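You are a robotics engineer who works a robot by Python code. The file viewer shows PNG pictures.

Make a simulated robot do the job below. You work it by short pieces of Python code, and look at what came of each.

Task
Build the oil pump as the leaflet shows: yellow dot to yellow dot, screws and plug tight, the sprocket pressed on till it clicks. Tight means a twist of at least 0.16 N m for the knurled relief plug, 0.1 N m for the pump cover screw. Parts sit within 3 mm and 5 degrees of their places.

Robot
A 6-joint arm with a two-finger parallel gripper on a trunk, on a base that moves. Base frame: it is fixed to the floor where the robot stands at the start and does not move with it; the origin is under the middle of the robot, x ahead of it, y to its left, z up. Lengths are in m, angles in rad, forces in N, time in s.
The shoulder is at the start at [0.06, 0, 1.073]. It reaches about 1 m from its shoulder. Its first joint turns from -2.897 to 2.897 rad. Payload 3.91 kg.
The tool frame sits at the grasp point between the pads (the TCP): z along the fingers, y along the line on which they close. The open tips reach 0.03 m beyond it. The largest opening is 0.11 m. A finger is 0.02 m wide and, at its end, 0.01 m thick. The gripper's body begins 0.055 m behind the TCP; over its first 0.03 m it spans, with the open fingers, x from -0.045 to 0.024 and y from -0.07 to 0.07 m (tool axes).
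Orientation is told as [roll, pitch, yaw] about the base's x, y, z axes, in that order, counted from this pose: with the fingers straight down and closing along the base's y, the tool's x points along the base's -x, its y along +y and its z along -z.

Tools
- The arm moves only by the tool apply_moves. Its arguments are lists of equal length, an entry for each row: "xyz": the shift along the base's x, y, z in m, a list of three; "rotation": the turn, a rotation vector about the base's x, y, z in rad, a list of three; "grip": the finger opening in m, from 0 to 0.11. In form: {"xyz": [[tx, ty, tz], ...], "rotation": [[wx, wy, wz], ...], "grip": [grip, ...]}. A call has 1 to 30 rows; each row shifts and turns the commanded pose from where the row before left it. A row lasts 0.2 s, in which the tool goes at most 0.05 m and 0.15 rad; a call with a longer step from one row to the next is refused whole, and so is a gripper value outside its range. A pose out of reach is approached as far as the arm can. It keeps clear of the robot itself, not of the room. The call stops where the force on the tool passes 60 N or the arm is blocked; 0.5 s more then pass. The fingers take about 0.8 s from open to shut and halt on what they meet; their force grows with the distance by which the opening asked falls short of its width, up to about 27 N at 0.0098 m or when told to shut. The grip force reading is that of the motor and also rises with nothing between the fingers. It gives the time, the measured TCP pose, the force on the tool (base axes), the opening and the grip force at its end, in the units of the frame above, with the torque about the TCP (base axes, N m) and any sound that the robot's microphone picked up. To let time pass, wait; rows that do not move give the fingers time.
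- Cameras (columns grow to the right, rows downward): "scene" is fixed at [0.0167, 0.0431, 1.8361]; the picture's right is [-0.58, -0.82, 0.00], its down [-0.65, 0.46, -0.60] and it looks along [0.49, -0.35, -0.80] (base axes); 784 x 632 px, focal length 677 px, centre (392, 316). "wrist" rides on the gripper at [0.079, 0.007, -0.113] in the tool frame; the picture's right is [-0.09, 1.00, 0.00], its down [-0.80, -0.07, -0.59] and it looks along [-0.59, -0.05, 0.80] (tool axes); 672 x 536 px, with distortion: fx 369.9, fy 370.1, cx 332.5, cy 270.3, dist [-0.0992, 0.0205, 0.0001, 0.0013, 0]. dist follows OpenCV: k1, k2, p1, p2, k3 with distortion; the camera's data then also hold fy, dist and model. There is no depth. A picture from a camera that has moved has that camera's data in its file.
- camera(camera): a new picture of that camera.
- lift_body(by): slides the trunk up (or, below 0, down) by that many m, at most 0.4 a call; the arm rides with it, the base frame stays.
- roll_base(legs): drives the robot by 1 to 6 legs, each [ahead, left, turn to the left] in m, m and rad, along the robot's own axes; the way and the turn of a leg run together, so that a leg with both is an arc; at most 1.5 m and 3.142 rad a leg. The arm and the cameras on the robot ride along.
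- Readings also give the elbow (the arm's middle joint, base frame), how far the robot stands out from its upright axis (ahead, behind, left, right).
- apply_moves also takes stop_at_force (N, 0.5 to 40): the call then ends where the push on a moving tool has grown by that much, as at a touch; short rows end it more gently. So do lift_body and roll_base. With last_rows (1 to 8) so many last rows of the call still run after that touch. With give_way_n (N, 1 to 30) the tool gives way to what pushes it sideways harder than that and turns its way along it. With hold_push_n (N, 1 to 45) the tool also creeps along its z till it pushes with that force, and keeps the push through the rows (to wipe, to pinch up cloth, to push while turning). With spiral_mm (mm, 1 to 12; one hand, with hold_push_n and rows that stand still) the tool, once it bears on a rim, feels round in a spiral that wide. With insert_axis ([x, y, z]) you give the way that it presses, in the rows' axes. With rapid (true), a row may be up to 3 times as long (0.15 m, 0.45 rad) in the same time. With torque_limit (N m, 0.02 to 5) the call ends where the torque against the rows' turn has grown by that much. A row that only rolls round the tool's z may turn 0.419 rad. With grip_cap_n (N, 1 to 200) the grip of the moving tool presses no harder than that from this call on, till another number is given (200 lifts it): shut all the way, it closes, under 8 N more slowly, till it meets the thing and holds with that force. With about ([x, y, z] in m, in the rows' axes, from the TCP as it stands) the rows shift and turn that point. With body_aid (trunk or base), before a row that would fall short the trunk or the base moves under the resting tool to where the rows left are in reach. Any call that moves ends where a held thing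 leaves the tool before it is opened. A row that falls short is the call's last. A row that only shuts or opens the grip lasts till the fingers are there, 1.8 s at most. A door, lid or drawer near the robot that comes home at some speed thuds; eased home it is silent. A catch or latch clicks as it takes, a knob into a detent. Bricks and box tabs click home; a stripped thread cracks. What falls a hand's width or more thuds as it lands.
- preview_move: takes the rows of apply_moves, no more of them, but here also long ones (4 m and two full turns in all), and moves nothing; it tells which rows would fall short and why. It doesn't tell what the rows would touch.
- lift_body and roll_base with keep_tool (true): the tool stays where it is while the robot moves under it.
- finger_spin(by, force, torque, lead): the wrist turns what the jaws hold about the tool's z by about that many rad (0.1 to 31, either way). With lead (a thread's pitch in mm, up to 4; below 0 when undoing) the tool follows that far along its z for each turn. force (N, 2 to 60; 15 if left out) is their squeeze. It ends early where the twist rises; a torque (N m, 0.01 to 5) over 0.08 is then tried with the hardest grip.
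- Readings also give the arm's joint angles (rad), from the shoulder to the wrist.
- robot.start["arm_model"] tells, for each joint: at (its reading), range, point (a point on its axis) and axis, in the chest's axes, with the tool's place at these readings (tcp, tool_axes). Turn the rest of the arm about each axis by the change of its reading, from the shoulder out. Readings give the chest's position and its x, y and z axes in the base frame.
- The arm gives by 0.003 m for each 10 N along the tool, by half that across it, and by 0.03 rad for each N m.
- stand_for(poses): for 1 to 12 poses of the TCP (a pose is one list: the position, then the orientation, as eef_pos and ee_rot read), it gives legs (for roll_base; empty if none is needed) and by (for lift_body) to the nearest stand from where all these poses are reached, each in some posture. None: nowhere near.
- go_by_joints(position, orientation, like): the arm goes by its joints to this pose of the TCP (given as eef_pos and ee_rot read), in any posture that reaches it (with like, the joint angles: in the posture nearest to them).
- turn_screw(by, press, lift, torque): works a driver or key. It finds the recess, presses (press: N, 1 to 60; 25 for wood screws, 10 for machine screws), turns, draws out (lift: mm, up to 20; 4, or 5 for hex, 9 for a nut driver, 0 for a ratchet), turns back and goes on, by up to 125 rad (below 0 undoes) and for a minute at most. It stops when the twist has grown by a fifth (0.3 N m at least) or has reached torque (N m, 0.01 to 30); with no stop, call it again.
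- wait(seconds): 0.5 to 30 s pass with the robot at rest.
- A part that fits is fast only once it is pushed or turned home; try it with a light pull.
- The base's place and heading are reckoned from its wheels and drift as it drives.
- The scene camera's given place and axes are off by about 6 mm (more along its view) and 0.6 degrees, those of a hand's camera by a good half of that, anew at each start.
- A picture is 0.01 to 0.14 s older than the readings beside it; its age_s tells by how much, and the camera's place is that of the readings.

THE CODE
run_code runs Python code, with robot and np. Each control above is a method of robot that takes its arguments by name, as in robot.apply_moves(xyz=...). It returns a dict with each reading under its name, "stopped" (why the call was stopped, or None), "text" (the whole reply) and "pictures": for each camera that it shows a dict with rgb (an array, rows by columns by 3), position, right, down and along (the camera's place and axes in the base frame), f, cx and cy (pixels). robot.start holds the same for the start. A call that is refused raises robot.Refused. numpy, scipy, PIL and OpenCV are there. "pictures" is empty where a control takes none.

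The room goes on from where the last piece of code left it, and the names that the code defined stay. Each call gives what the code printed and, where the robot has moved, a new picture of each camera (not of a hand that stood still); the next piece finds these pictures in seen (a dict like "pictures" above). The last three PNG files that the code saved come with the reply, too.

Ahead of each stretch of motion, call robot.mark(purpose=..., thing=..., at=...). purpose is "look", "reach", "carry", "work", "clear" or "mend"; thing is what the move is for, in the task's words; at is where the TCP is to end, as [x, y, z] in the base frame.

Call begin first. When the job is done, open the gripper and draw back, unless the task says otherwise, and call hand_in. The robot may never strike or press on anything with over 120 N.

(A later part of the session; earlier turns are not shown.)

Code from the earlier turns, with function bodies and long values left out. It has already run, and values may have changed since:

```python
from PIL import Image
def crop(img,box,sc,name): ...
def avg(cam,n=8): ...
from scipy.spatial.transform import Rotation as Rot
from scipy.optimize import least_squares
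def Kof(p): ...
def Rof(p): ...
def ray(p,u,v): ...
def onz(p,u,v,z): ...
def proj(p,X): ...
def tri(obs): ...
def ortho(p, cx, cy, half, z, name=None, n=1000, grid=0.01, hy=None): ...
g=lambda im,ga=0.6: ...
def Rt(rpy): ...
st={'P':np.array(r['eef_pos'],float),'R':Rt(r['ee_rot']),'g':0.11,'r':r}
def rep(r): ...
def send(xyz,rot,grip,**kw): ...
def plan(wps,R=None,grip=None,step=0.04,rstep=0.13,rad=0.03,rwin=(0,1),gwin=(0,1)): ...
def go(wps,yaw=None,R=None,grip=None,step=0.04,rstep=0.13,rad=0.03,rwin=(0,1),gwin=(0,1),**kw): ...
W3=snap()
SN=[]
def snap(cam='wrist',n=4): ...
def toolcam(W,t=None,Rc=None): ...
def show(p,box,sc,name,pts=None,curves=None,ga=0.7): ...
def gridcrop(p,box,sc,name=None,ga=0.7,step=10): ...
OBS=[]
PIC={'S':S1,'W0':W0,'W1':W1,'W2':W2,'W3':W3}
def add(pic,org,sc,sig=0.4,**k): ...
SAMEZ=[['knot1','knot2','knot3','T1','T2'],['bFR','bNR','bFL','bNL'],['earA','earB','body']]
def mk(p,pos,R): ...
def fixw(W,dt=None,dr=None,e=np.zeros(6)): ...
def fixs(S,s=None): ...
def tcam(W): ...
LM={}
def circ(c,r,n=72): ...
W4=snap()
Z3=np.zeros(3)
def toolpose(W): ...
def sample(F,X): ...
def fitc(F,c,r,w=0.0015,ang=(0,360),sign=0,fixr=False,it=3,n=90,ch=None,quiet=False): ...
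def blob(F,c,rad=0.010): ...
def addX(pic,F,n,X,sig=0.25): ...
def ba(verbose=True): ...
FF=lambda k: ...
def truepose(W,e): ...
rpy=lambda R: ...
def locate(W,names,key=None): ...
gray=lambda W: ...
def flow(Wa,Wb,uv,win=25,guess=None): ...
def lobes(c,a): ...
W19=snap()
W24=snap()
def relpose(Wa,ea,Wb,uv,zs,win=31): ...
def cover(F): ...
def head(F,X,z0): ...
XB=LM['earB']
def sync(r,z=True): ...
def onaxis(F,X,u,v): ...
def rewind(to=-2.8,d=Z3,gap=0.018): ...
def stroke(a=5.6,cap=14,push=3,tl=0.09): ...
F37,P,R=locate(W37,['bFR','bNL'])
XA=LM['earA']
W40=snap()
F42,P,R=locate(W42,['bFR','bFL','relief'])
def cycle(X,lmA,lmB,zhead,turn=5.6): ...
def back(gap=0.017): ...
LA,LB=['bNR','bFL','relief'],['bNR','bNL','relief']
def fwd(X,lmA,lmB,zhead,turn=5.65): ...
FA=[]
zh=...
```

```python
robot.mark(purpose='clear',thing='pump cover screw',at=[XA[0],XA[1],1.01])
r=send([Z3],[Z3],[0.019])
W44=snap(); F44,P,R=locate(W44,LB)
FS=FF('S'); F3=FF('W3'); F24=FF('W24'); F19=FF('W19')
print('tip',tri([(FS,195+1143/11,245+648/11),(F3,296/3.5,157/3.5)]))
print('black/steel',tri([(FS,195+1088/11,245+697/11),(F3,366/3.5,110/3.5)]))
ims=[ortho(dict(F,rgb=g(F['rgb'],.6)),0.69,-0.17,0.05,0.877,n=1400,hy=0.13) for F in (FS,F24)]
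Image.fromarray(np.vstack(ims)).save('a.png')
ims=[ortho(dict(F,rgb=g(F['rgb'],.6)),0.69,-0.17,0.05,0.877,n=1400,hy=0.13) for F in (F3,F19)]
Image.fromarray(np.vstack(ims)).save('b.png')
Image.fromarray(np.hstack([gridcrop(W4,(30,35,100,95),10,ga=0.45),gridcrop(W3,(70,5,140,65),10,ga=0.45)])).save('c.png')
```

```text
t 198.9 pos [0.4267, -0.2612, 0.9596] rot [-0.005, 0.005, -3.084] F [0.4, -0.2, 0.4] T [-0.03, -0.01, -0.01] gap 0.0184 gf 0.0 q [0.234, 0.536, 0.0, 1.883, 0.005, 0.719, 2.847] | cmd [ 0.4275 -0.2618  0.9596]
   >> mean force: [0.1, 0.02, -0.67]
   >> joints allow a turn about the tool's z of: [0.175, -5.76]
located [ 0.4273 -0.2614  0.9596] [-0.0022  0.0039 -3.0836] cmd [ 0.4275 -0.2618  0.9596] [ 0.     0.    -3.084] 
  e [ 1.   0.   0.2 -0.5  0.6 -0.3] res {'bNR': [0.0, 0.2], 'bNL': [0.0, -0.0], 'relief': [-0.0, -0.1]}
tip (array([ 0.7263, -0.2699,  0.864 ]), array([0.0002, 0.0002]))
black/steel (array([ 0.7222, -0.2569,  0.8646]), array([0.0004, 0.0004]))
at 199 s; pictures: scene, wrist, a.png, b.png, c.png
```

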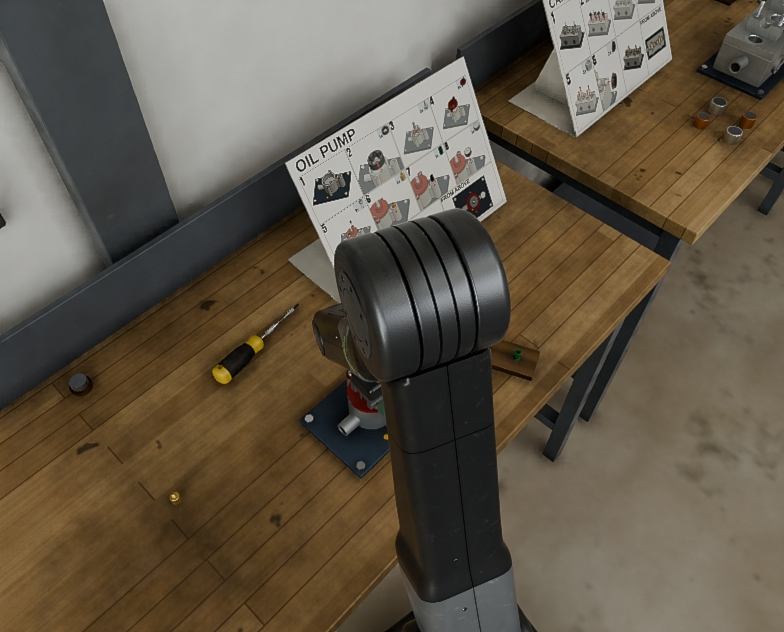

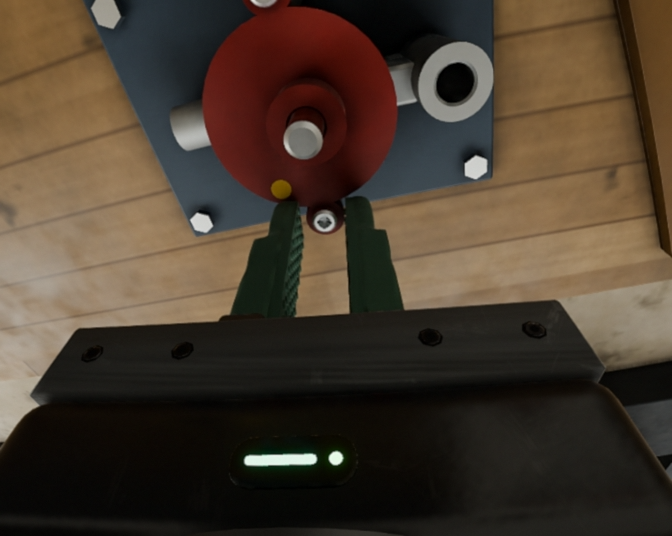

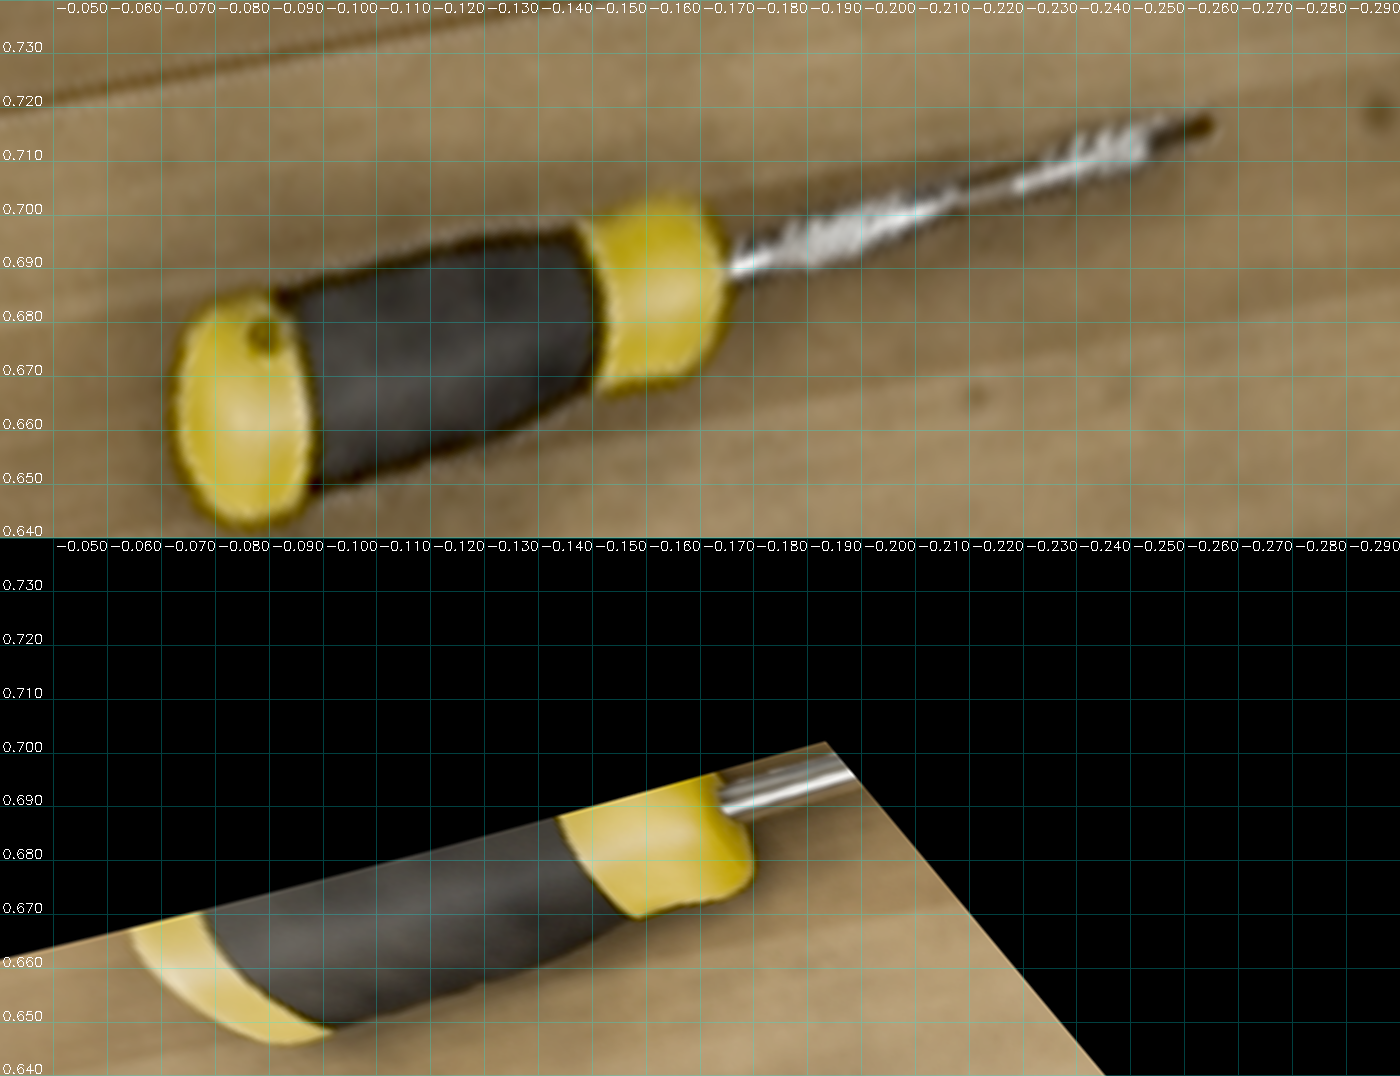

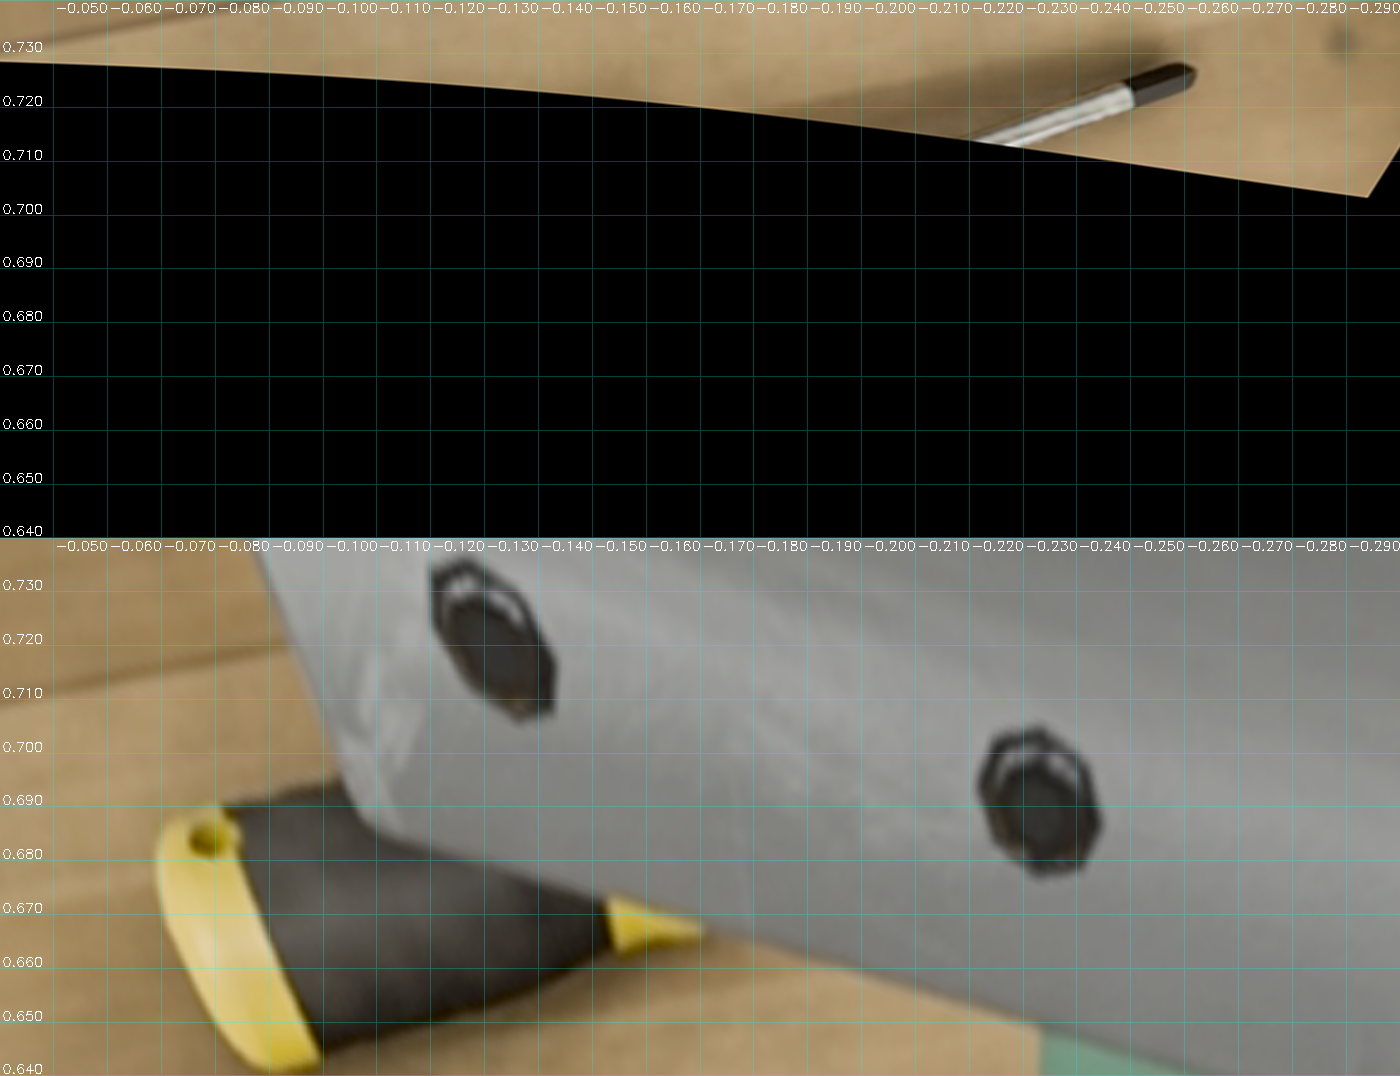

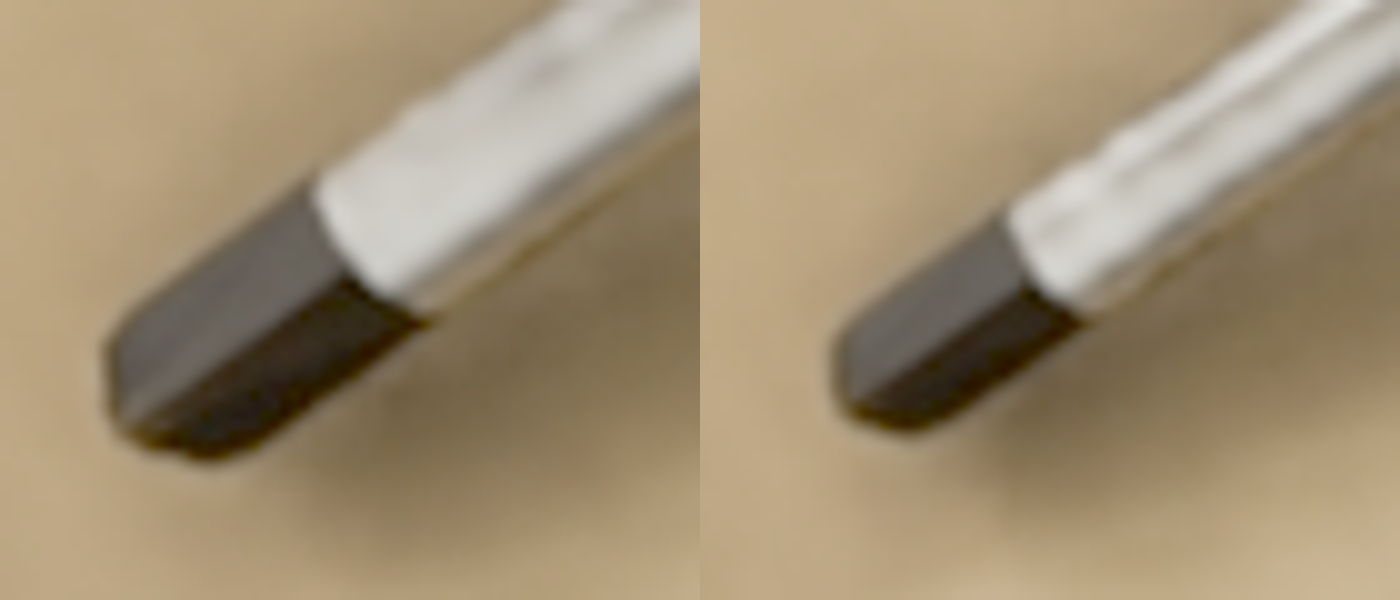

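```python
PIC['W4']=W4
c4=[(582,272),(724,304),(858,461),(857,580),(740,721),(622,759),(436,720),(346,638),(313,462),(377,353)]
c3=[(409,317),(496,340),(585,441),(587,524),(518,627),(446,653),(326,626),(268,569),(245,444),(285,371)]
add('W4',(210,120),5,0.4,**{'oc%d'%i:c4[i] for i in (0,2,4,6,8)}); add('W3',(200,40),4,0.4,**{'oc%d'%i:c3[i] for i in (0,2,4,6,8)})
SAMEZ.append(['oc%d'%i for i in (0,2,4,6,8)]+['outer'])
add('W4',(30,35),10,0.5,tip=(108,415),bs=(372,245)); add('W3',(70,5),10,0.5,tip=(138,402),bs=(350,260))
add('S',(195,245),11,0.4,tip=(1143,648),bs=(1088,697)); add('W4',(0,0),1,0.7,leafc=(81,291))
ba(False)
for k in ('tip','bs','outer','knot1','leafc','earA','earB','spring'): print(k,LM[k])
print(tri([(FF(o[0]),o[2],o[3]) for o in OBS if o[1]=='tip' and o[0]!='S']))
gridcrop(W24,(0,0,110,220),5,'a.png',0.5); gridcrop(W40,(0,235,110,365),8,'b.png',0.5); gridcrop(W19,(480,245,620,315),9,'c.png',0.5)
```

```text
cost 48.50771073581753 scene [ 0.0051 -0.0047  0.0005 -0.0043  0.0085 -0.0061] 
dt [-0.0008  0.0034 -0.0018] [0.0002 0.0002 0.0007] dr [-0.0003 -0.0006 -0.0052] [0.0009 0.0014 0.0013] tip [ 0.0001 -0.0282]
{'S': {'plug': [-0.0, 0.5]}, 'W0': {'cdot': [0.0, -0.5], 'plug': [-0.4, 1.1]}, 'W2': {'spring': [-0.0, -0.5], 'T1': [-0.7, -0.1]}, 'W3': {}, 'W6': {'cdot': [0.1, 0.6], 'bc': [-0.0, -0.5]}, 'W7': {}, 'W10': {}, 'W11': {'s1': [0.6, 0.5]}, 'W13': {}, 'W12': {'s1': [0.5, 0.5]}, 'W19': {}, 'W21': {}, 'W14': {}, 'W22': {'s2': [-0.1, 0.7], 'T1': [-0.3, 0.7]}, 'W24': {}, 'W30': {}, 'W31': {}, 'W32': {}, 'W38': {'knot3': [-0.2, -0.5], 'spring': [-0.2, 0.6], 'bNR': [0.4, 1.1]}, 'W4': {}, 'f': [[0.3, 0.0], [0.4, 0.1], [-0.1, -0.1], [0.1, 0.8], [-0.1, -0.5], [-0.0, -0.5], [0.1, -0.6], [0.2, -0.2], [-0.1, -0.2], [-0.4, 0.3], [-0.6, 0.0], [0.3, -0.3], [0.2, 0.2],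 [-0.1, 0.5], [0.1, 0.3], [-0.3, 0.3]]}
{'W0': [-0.9, -2.2, -0.3, 0.1, -1.1, -3.7], 'W1': [-0.0, 0.0, 0.0, -0.0, 0.0, -0.0], 'W2': [-0.1, -0.5, 0.2, -1.0, 0.2, -1.0], 'W3': [0.2, 0.5, 0.4, 0.0, 0.4, 0.7], 'W6': [-0.3, 0.1, 0.2, -0.3, -0.1, -0.1], 'W7': [0.0, -0.2, -0.8, 0.2, -0.5, 0.2], 'W10': [0.8, 0.6, -0.5, 0.7, -0.0, -0.9], 'W11': [-0.2, 0.5, -0.4, -0.9, -0.3, 0.2], 'W13': [-0.2, 0.2, 0.1, -0.1, 0.8, 0.4], 'W12': [-0.2, 0.4, 0.4, -0.8, -0.5, 0.5], 'W19': [-0.3, 0.1, 0.2, 0.4, 0.1, -0.4], 'W21': [-0.8, 0.0, 0.2, -0.7, 0.2, -0.8], 'W14': [-0.3, -0.2, -0.1, -0.3, 0.3, 0.2], 'W22': [-0.3, 1.2, -0.0, -0.1, -0.2, 1.1], 'W24': [-0.2, -0.2, -0.5, -0.2, 0.4, 0.6], 'W30': [0.2, -0.2, -0.2, -0.3, 0.4, 0.6], 'W31': [1.0, -0.2, 0.5, -0.0, -0.2, 2.3], 'W32': [0.2, -0.6, 0.9, -0.2, 0.1, -0.2], 'W38': [0.4, -0.2, 0.0, 2.3, 0.8, -1.5], 'W4': [0.2, -0.8, -0.6, -0.1, -0.5, 0.0]}
tip [ 0.7259 -0.2696  0.8649]
bs [ 0.7217 -0.2559  0.865 ]
outer [ 0.796  -0.1645  0.8775]
knot1 [ 0.7319 -0.3021  0.8599]
leafc [ 0.8335 -0.3091  0.8604]
earA [ 0.4276 -0.2617  0.922 ]
earB [ 0.5131 -0.2452  0.922 ]
spring [ 0.4063 -0.5083  0.8914]
(array([ 0.726 , -0.2701,  0.8642]), array([0.0001, 0.0001]))
at 199 s; pictures: a.png, b.png, c.png
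```

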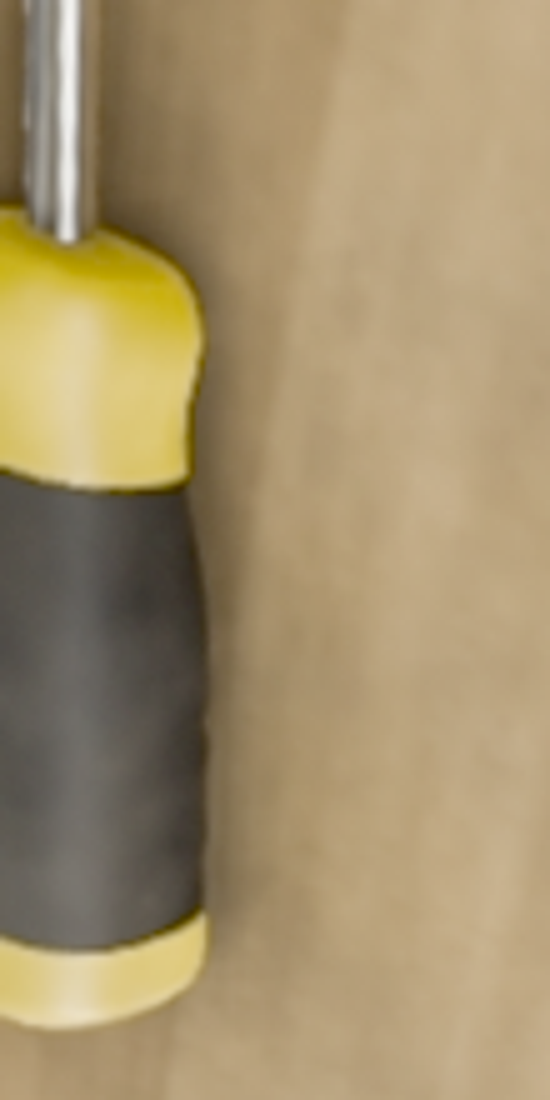

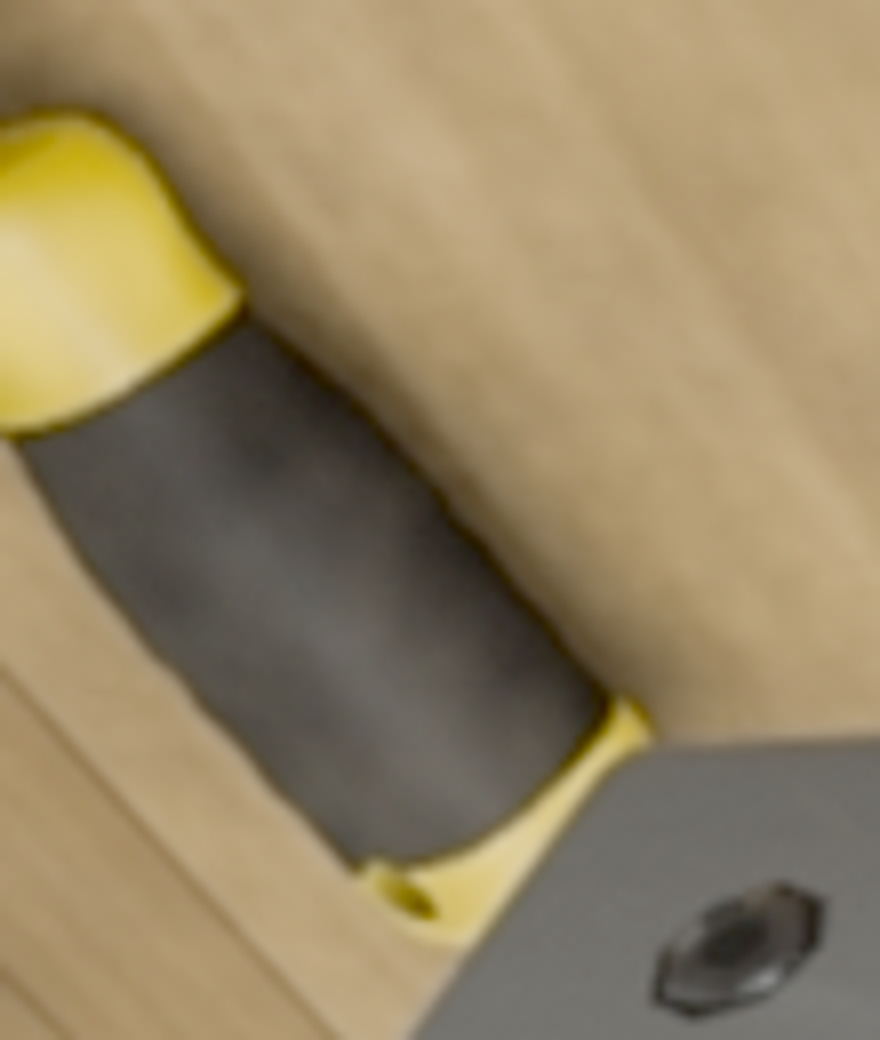

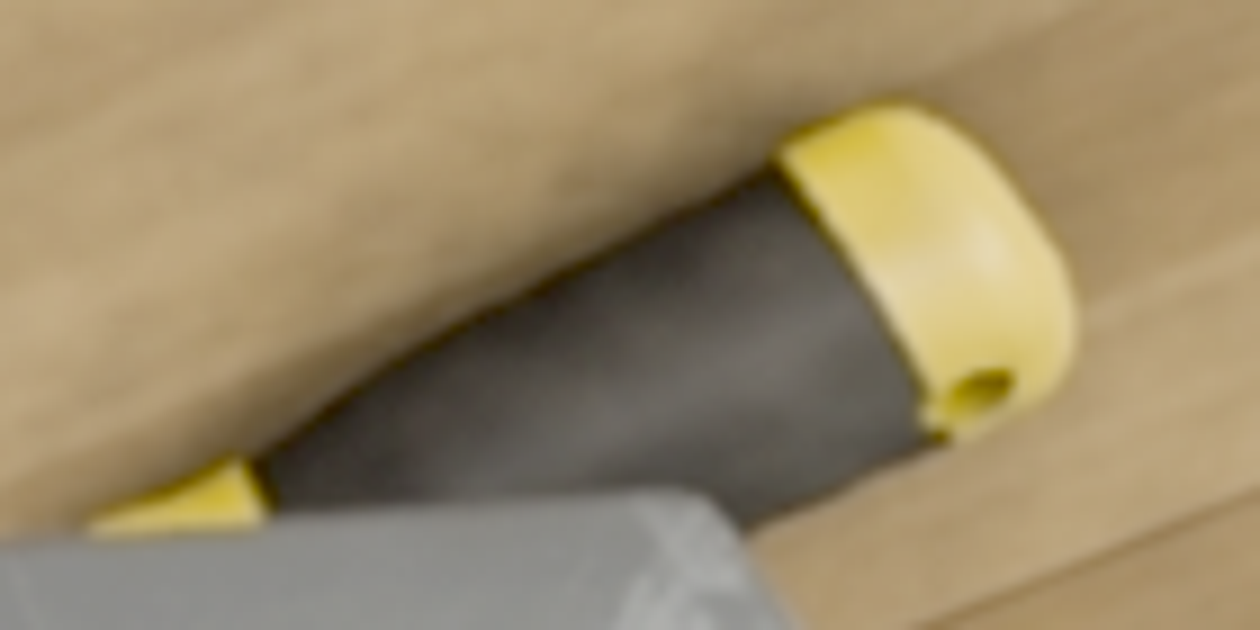

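```python
FS=FF('S');F24=FF('W24');F19=FF('W19');F3=FF('W3');F4=FF('W4');F40=fixw(W40,e=W40['e'])
axis_obs=[(F24,62/5,2),(F24,63/5,200/5),(F3,520/3.5,0.5),(FS,195+735/11,245+1022/11),(F4,30+372/10,35+245/10),(F3,70+35,5+26)]
tang=[(F40,540/8,235+612/8),(F40,290/8,235+805/8),(F40,600/8,235+685/8),(F40,345/8,235+860/8),(F19,480+700/9,245+203/9),(F19,480+860/9,245+480/9),(F24,207/5,850/5),(F24,208/5,750/5)]
for x_,y_ in ((0.6885,-0.1005),(0.6512,-0.107)): tang.append((FS,*proj(FS,[x_,y_,0.877])[0]))
TIP=np.array([0.726,-0.270,0.8642])
def ax(x): return np.array([np.cos(x[0])*np.cos(x[1]),np.sin(x[0])*np.cos(x[1]),np.sin(x[1])])
def ld(x,F,u,v):
    o,d=ray(F,u,v); n=np.cross(d,ax(x)); return (o-TIP-x[3:6])@n/np.linalg.norm(n)
f=lambda x:np.r_[[ld(x,*o) for o in axis_obs],[abs(ld(x,*o))-x[2] for o in tang],x[3:6]]*1e3
so=least_squares(f,[1.88,0.07,0.016,0,0,0]); print(np.degrees(so.x[:2]),so.x[2:],np.round(so.fun,1))
DA=ax(so.x); TIP=TIP+so.x[3:6]; RH=so.x[2]
def ring(c,a,r,n=40):
    u=np.cross(a,[0.3,0.2,1]);u/=np.linalg.norm(u);v=np.cross(a,u);t=np.linspace(0,2*np.pi,n,endpoint=False)
    return c+r*(np.outer(np.cos(t),u)+np.outer(np.sin(t),v))
def drv(tip,a): return [ring(tip+a*s,a,r_) for s,r_ in ((0.0145,0.003),(0.1,0.003),(0.125,0.0125),(0.185,RH),(0.205,0.008))]+[tip[None]]
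for s_ in (0.1,0.125,0.16,0.185,0.205): print(s_,TIP+DA*s_)
show(FS,(205,295,305,390),12,'a.png',curves=drv(TIP,DA),ga=0.5)
Image.fromarray(np.hstack([show(F24,(0,0,110,220),5,None,curves=drv(TIP,DA),ga=0.5),show(F40,(0,230,140,450),5,None,curves=drv(TIP,DA),ga=0.5)])).save('b.png')
show(F19,(480,245,620,315),9,'c.png',curves=drv(TIP,DA),ga=0.5)
```

```text
[108.9378   3.9854] [0.016  0.0005 0.0002 0.0001] [ 0.5  0.2  0.2 -0.1  0.1  0.1 -0.3 -0.  -0.3 -0.4 -0.2 -0.2  0.8  0.5  0.5 -0.3  0.5  0.2  0.1]
0.1 [ 0.6941 -0.1755  0.8713]
0.125 [ 0.686  -0.1519  0.873 ]
0.16 [ 0.6747 -0.1189  0.8754]
0.185 [ 0.6666 -0.0953  0.8772]
0.205 [ 0.6601 -0.0764  0.8786]
at 199 s; pictures: a.png, b.png, c.png
```

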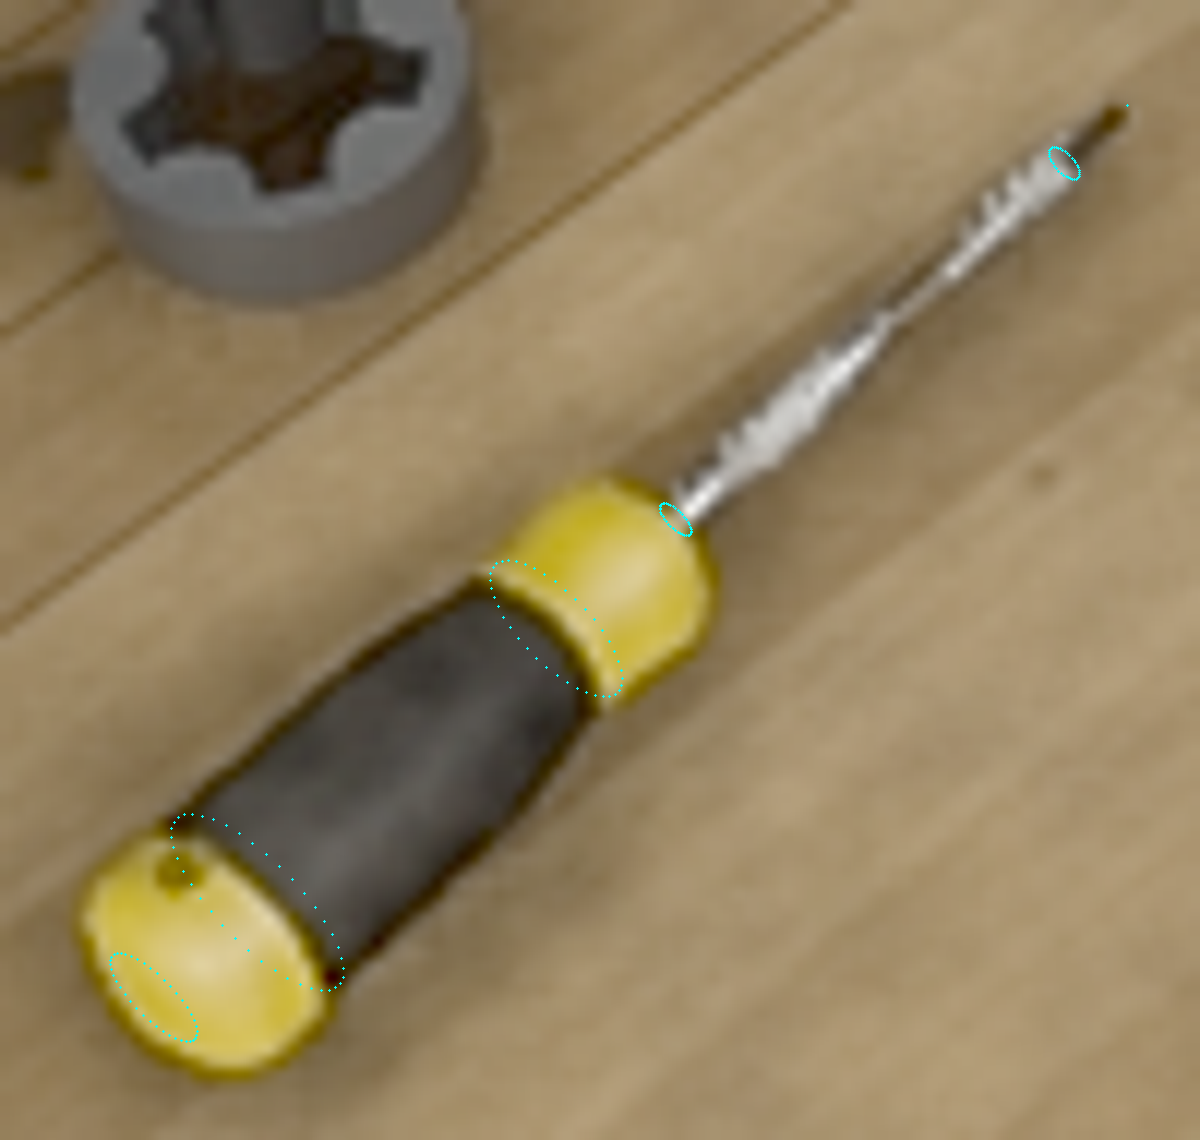

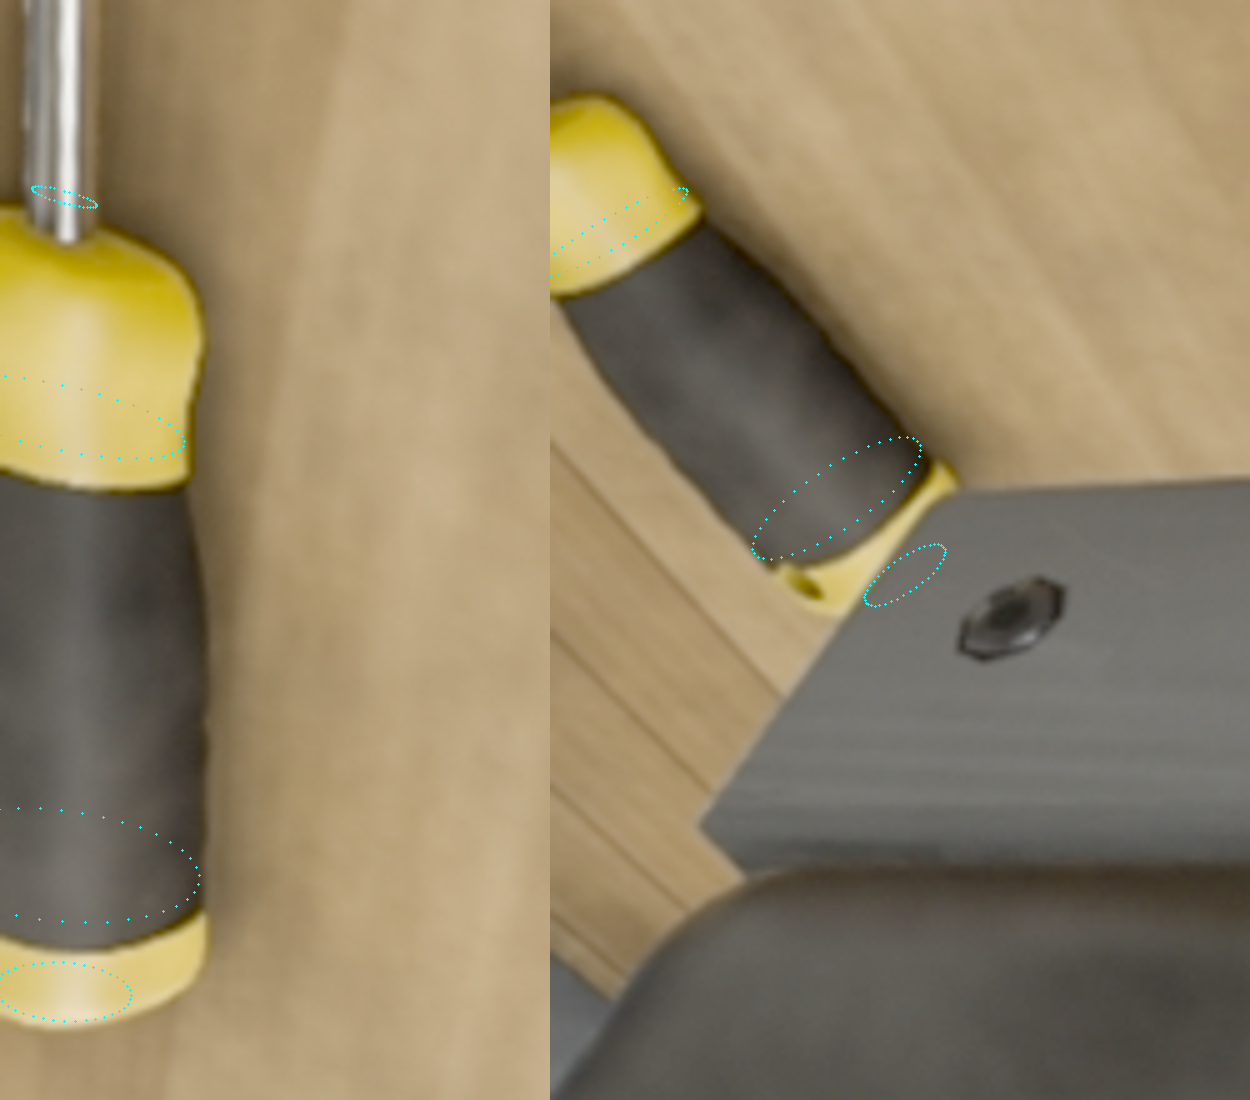

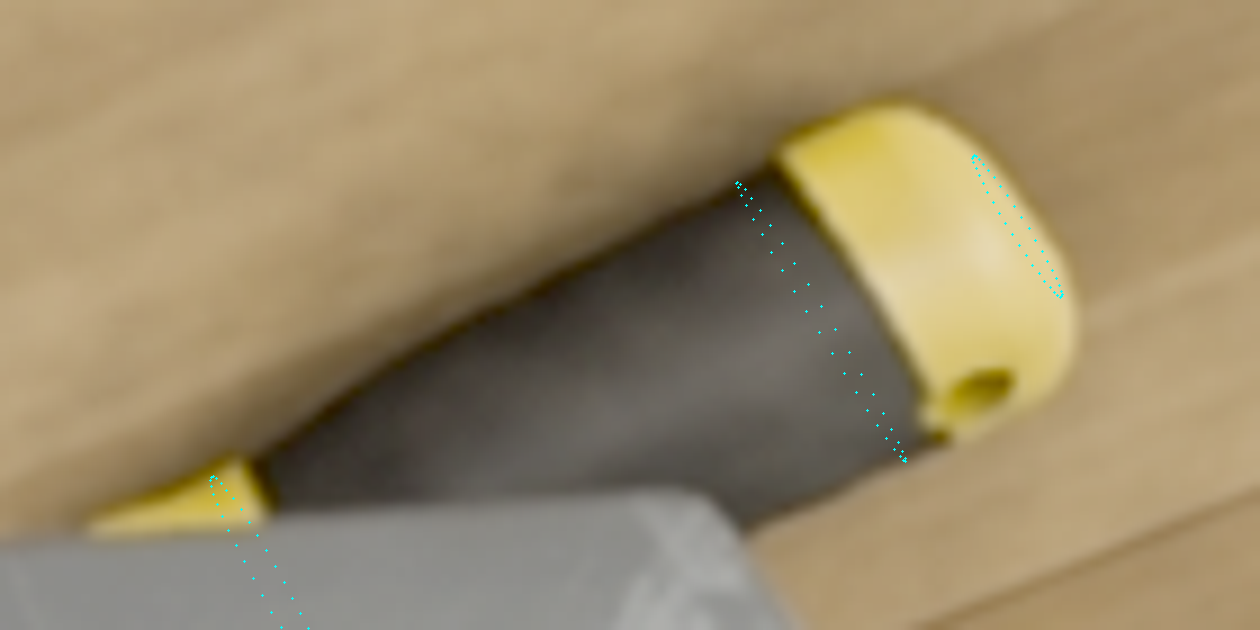

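```python
AM=robot.start['arm_model']; CH=np.array([0.0155,-0.1115,1.0725])
def fk(q):
    Rr=np.eye(3); t=np.zeros(3); pts=[];axs=[]
    for i in range(7):
        p=np.array(AM['point'][i]); a=np.array(AM['axis'][i]); pts.append(Rr@p+t+CH); axs.append(Rr@a)
        if np.linalg.norm(a)>0:
            Ri=Rot.from_rotvec(a/np.linalg.norm(a)*(q[i]-AM['at'][i])).as_matrix(); t=t+Rr@(p-Ri@p); Rr=Rr@Ri
    return Rr@np.array(AM['tcp'])+t+CH, Rr@np.array(AM['tool_axes']).T, pts,axs
def ik(P,R,q0):
    def f(q):
        p,Rq,_,_=fk(q); return np.r_[p-P,Rot.from_matrix(Rq@R.T).as_rotvec()*0.3,q[2]]
    return least_squares(f,q0).x
q=np.array(st['r']['joint angles']); print(fk(q)[0])
TH=np.radians(26); YD=so.x[0]; RG=Rt([0,np.pi/2-TH,YD])
cross=TIP+DA*0.160; ZG=0.8602+0.0256; PG=cross-RG[:,2]*(ZG-cross[2])/np.sin(TH)
print('grasp',PG,RG.T@(TIP-PG),RG.T@-DA)
def rows_from(poses):
    x=[];w=[];P=st['P'];R=st['R']
    for p,Rr in poses: x.append(p-P); w.append(Rot.from_matrix(Rr@R.T).as_rotvec()); P,R=p,Rr
    return x,w
P0=st['P'].copy(); y0=rpy(st['R'])[2]
PRE=PG+[0,0,0.035]-RG[:,2]*0.01
poses=[(P0+[0,0,0.075*(i+1)/7],Rt([0,0,y0+0.4*(i+1)])) for i in range(7)]
y1=y0+2.8; n=18; A=poses[-1][0]
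for i in range(1,n+1):
    u=i/n; B=A+[0.08,0.05,0.02]; C=PRE+[0,0,0.09]
    p=(1-u)**3*A+3*u*(1-u)**2*B+3*u*u*(1-u)*C+u**3*PRE
    poses.append((p,Rt([0,(np.pi/2-TH)*u,y1+(YD-y1)*u])))
for p,Rr in poses[6:]+[(PG,RG)]:
    q=ik(p,Rr,q if p is not poses[6][0] else q-[0,0,0,0,0,0,2.8]); f_=fk(q); print(p,np.round(q,2),'wrist',f_[2][5],'ax5 z %.2f'%f_[3][5][2])
x,w=rows_from(poses); print(max(map(np.linalg.norm,x)),max(map(np.linalg.norm,w[7:])))
print(robot.preview_move(xyz=[list(a) for a in x]+[list(PG-PRE)],rotation=[list(a) for a in w]+[[0,0,0]],grip=[0.05]*(len(x)+1))['text'])
Image.fromarray(np.hstack([ortho(dict(F,rgb=g(F['rgb'],.8)),X[0],X[1],0.007,0.9331,n=470,grid=0.005) for F,X in ((F44,XA),(F37,XB),(F42,XB))])).save('a.png')
```

```text
[ 0.428  -0.2606  0.9596]
grasp [ 0.6678 -0.0988  0.8858] [0.06  0.    0.172] [0.3748 0.     0.9271]
[ 0.4275 -0.2618  1.0346] [0.24 0.38 0.   1.81 0.   0.95 0.05] wrist [ 0.4275 -0.2618  1.2396] ax5 z 0.00
[ 0.4415 -0.2528  1.0374] [ 0.2   0.42 -0.    1.75 -0.    1.04 -0.04] wrist [ 0.454  -0.2549  1.242 ] ax5 z -0.00
[ 0.4567 -0.2427  1.039 ] [ 0.17  0.46 -0.    1.68 -0.02  1.12 -0.12] wrist [ 0.4821 -0.2438  1.2425] ax5 z -0.01
[ 0.4729 -0.2317  1.0397] [ 0.12  0.51  0.    1.62 -0.04  1.19 -0.18] wrist [ 0.5107 -0.2287  1.2411] ax5 z -0.03
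[ 0.4897 -0.22    1.0392] [ 0.07  0.56  0.    1.56 -0.07  1.26 -0.25] wrist [ 0.5391 -0.2099  1.2379] ax5 z -0.06
[ 0.507  -0.2077  1.0377] [ 0.03  0.61  0.    1.5  -0.11  1.33 -0.31] wrist [ 0.5664 -0.1879  1.2329] ax5 z -0.09
[ 0.5246 -0.1951  1.0351] [-0.02  0.66  0.    1.44 -0.15  1.39 -0.37] wrist [ 0.5919 -0.1631  1.2261] ax5 z -0.13
[ 0.5421 -0.1824  1.0315] [-0.07  0.71 -0.    1.38 -0.2   1.43 -0.43] wrist [ 0.615  -0.1361  1.2174] ax5 z -0.17
[ 0.5594 -0.1697  1.0268] [-0.12  0.76 -0.    1.33 -0.26  1.47 -0.49] wrist [ 0.6349 -0.1078  1.2071] ax5 z -0.22
[ 0.5762 -0.1573  1.0211] [-0.16  0.81  0.    1.29 -0.32  1.5  -0.55] wrist [ 0.6512 -0.0787  1.195 ] ax5 z -0.28
[ 0.5922 -0.1453  1.0144] [-0.2   0.86  0.    1.26 -0.4   1.52 -0.6 ] wrist [ 0.6635 -0.0498  1.1812] ax5 z -0.33
[ 0.6073 -0.134   1.0067] [-0.24  0.91 -0.    1.24 -0.47  1.52 -0.66] wrist [ 0.6715 -0.0218  1.1658] ax5 z -0.38
[ 0.6211 -0.1236  0.998 ] [-0.28  0.95 -0.    1.23 -0.56  1.51 -0.7 ] wrist [0.6749 0.0044 1.1487] ax5 z -0.44
[ 0.6334 -0.1142  0.9883] [-0.31  0.98  0.    1.23 -0.65  1.48 -0.74] wrist [0.6739 0.0281 1.1301] ax5 z -0.48
[ 0.6441 -0.1061  0.9776] [-0.34  1.01  0.    1.25 -0.74  1.44 -0.76] wrist [0.6683 0.0485 1.11  ] ax5 z -0.52
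[ 0.6528 -0.0995  0.9659] [-0.36  1.04 -0.    1.29 -0.85  1.39 -0.76] wrist [0.6584 0.0648 1.0884] ax5 z -0.55
[ 0.6593 -0.0945  0.9533] [-0.38  1.06 -0.    1.34 -0.97  1.33 -0.73] wrist [0.6443 0.0766 1.0653] ax5 z -0.56
[ 0.6634 -0.0913  0.9397] [-0.39  1.08 -0.    1.4  -1.11  1.27 -0.69] wrist [0.6264 0.0831 1.0408] ax5 z -0.55
[ 0.6648 -0.0902  0.9252] [-0.39  1.1   0.    1.48 -1.27  1.22 -0.61] wrist [0.6051 0.084  1.0151] ax5 z -0.51
[ 0.6678 -0.0988  0.8858] [-0.37  1.18  0.    1.46 -1.31  1.19 -0.55] wrist [0.608  0.0755 0.9757] ax5 z -0.47
0.02197348396425425 0.1363299290077869
every row is in reach
at 199 s; pictures: scene, wrist, a.png
```

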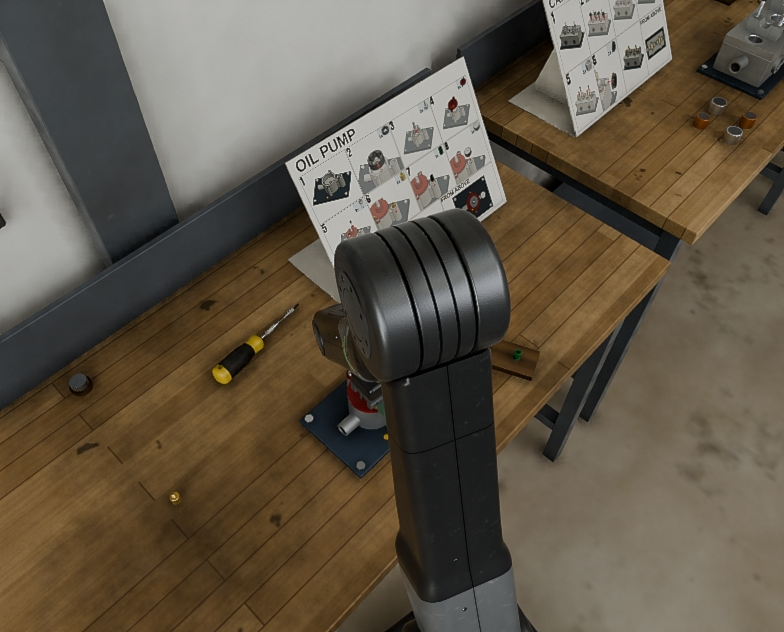

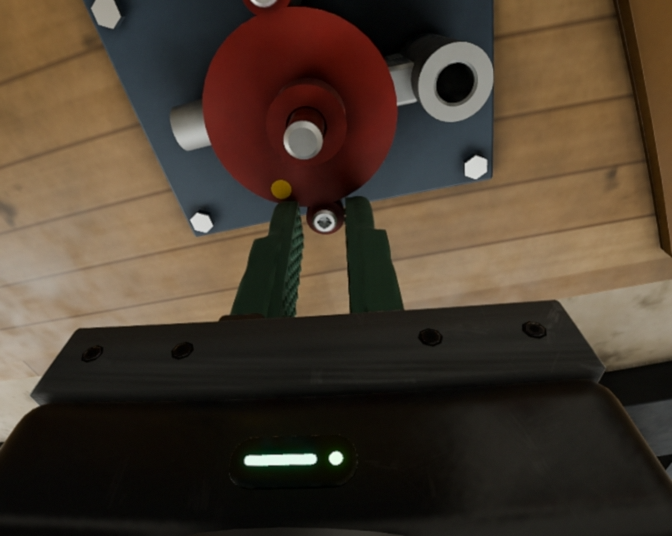

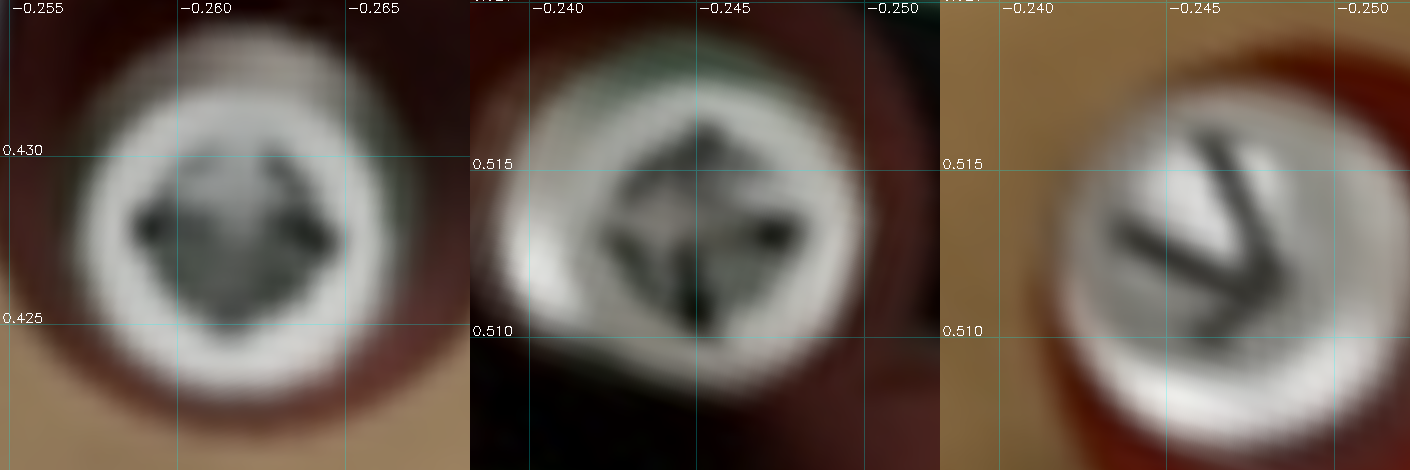

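```python
robot.mark(purpose='reach',thing='screwdriver',at=list(PG))
gp=[0.019]*4+list(np.linspace(0.022,0.052,12))+[0.052]*9
try: r=send(x,w,gp)
except robot.Refused as e:
    print('refused',e)
else:
    W45=snap(); P,R=toolpose(W45); print(P,rpy(R),PRE)
    F45=fixw(W45); show(F45,(220,0,440,320),4,'a.png',curves=drv(TIP,DA),ga=0.6)
```

```text
refused row 1 steps farther than a row can; nothing moved
at 199 s; pictures: scene, wrist
```

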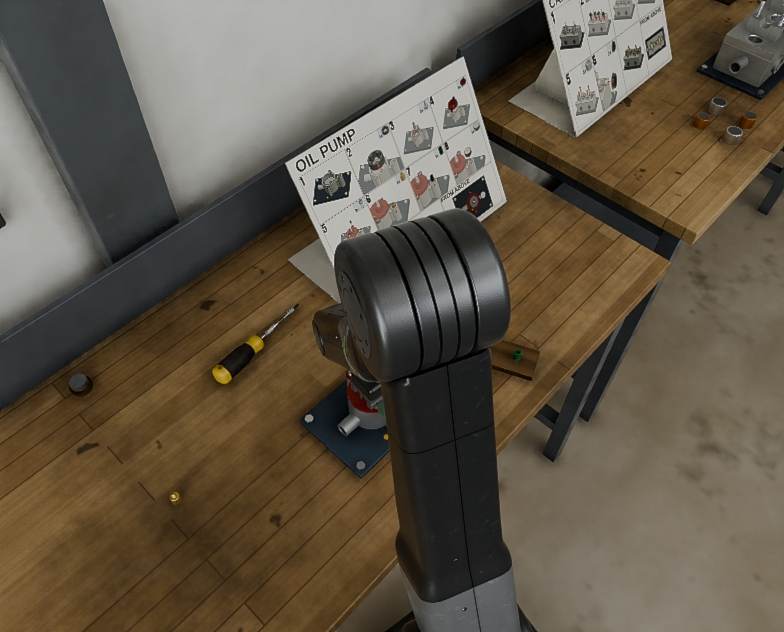

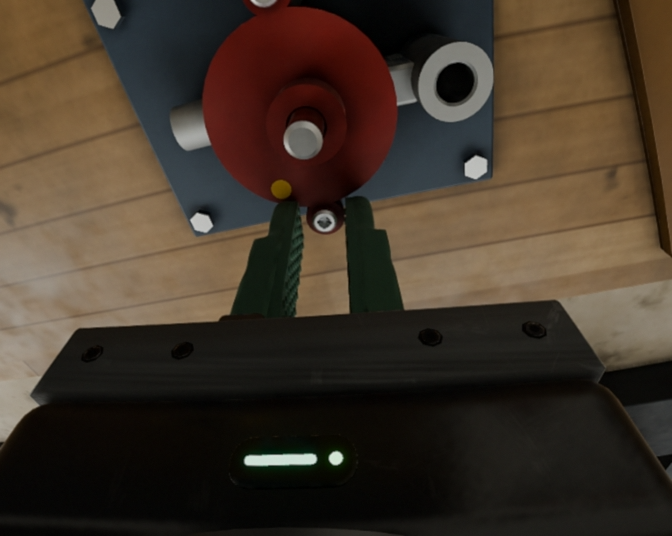

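```python
def ease(n):
    v=np.ones(n); v[0]=.5; v[1]=.85; v[-1]=.35; v[-2]=.65; v[-3]=.9
    return np.cumsum(v)/v.sum()
def bez(pts,u):
    pts=[np.array(p,float) for p in pts]
    while len(pts)>1: pts=[(1-u)*a+u*b for a,b in zip(pts,pts[1:])]
    return pts[0]
poses=[(bez([P0,P0+[0,0,0.09],P0+[0.02,0.02,0.13],PRE+[0,0,0.10],PRE],u),Rt([0,(np.pi/2-TH)*np.clip((u-0.4)/0.6,0,1),y0+(YD-y0)*u])) for u in ease(24)]
x,w=rows_from(poses); print(max(map(np.linalg.norm,x)),max(map(np.linalg.norm,w))); print(np.array([p for p,_ in poses])[:12])
gp=[0.019]*6+list(np.linspace(0.022,0.052,10))+[0.052]*8
r=send(x,w,gp,rapid=True)
W45=snap(); P,R=toolpose(W45); print(P,rpy(R),PRE)
F45=fixw(W45); show(F45,(220,0,440,320),4,'a.png',curves=drv(TIP,DA),ga=0.6)
```

```text
0.023870216522714285 0.2391112540765162
[[ 0.4276 -0.2617  0.9675]
 [ 0.4281 -0.2613  0.9803]
 [ 0.4296 -0.26    0.994 ]
 [ 0.4323 -0.2578  1.0063]
 [ 0.4365 -0.2545  1.017 ]
 [ 0.4423 -0.25    1.0262]
 [ 0.4498 -0.2443  1.0336]
 [ 0.4591 -0.2373  1.0394]
 [ 0.4702 -0.2291  1.0434]
 [ 0.4829 -0.2198  1.0456]
 [ 0.4971 -0.2094  1.046 ]
 [ 0.5128 -0.1981  1.0446]]
t 204.9 pos [0.6654, -0.0919, 0.9238] rot [-0.012, 1.119, 1.892] F [0.4, 0.4, 0.6] T [0.03, 0.01, -0.01] gap 0.0518 gf 0.1 q [-0.384, 1.1, 0.0, 1.48, -1.278, 1.218, -0.597] | cmd [ 0.6648 -0.0902  0.9252]
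   >> joints allow a turn about the tool's z of: [3.491, -2.269]
[ 0.6652 -0.0916  0.9239] [-0.0092  1.1187  1.8932] [ 0.6648 -0.0902  0.9252]
at 205 s; pictures: scene, wrist, a.png
```

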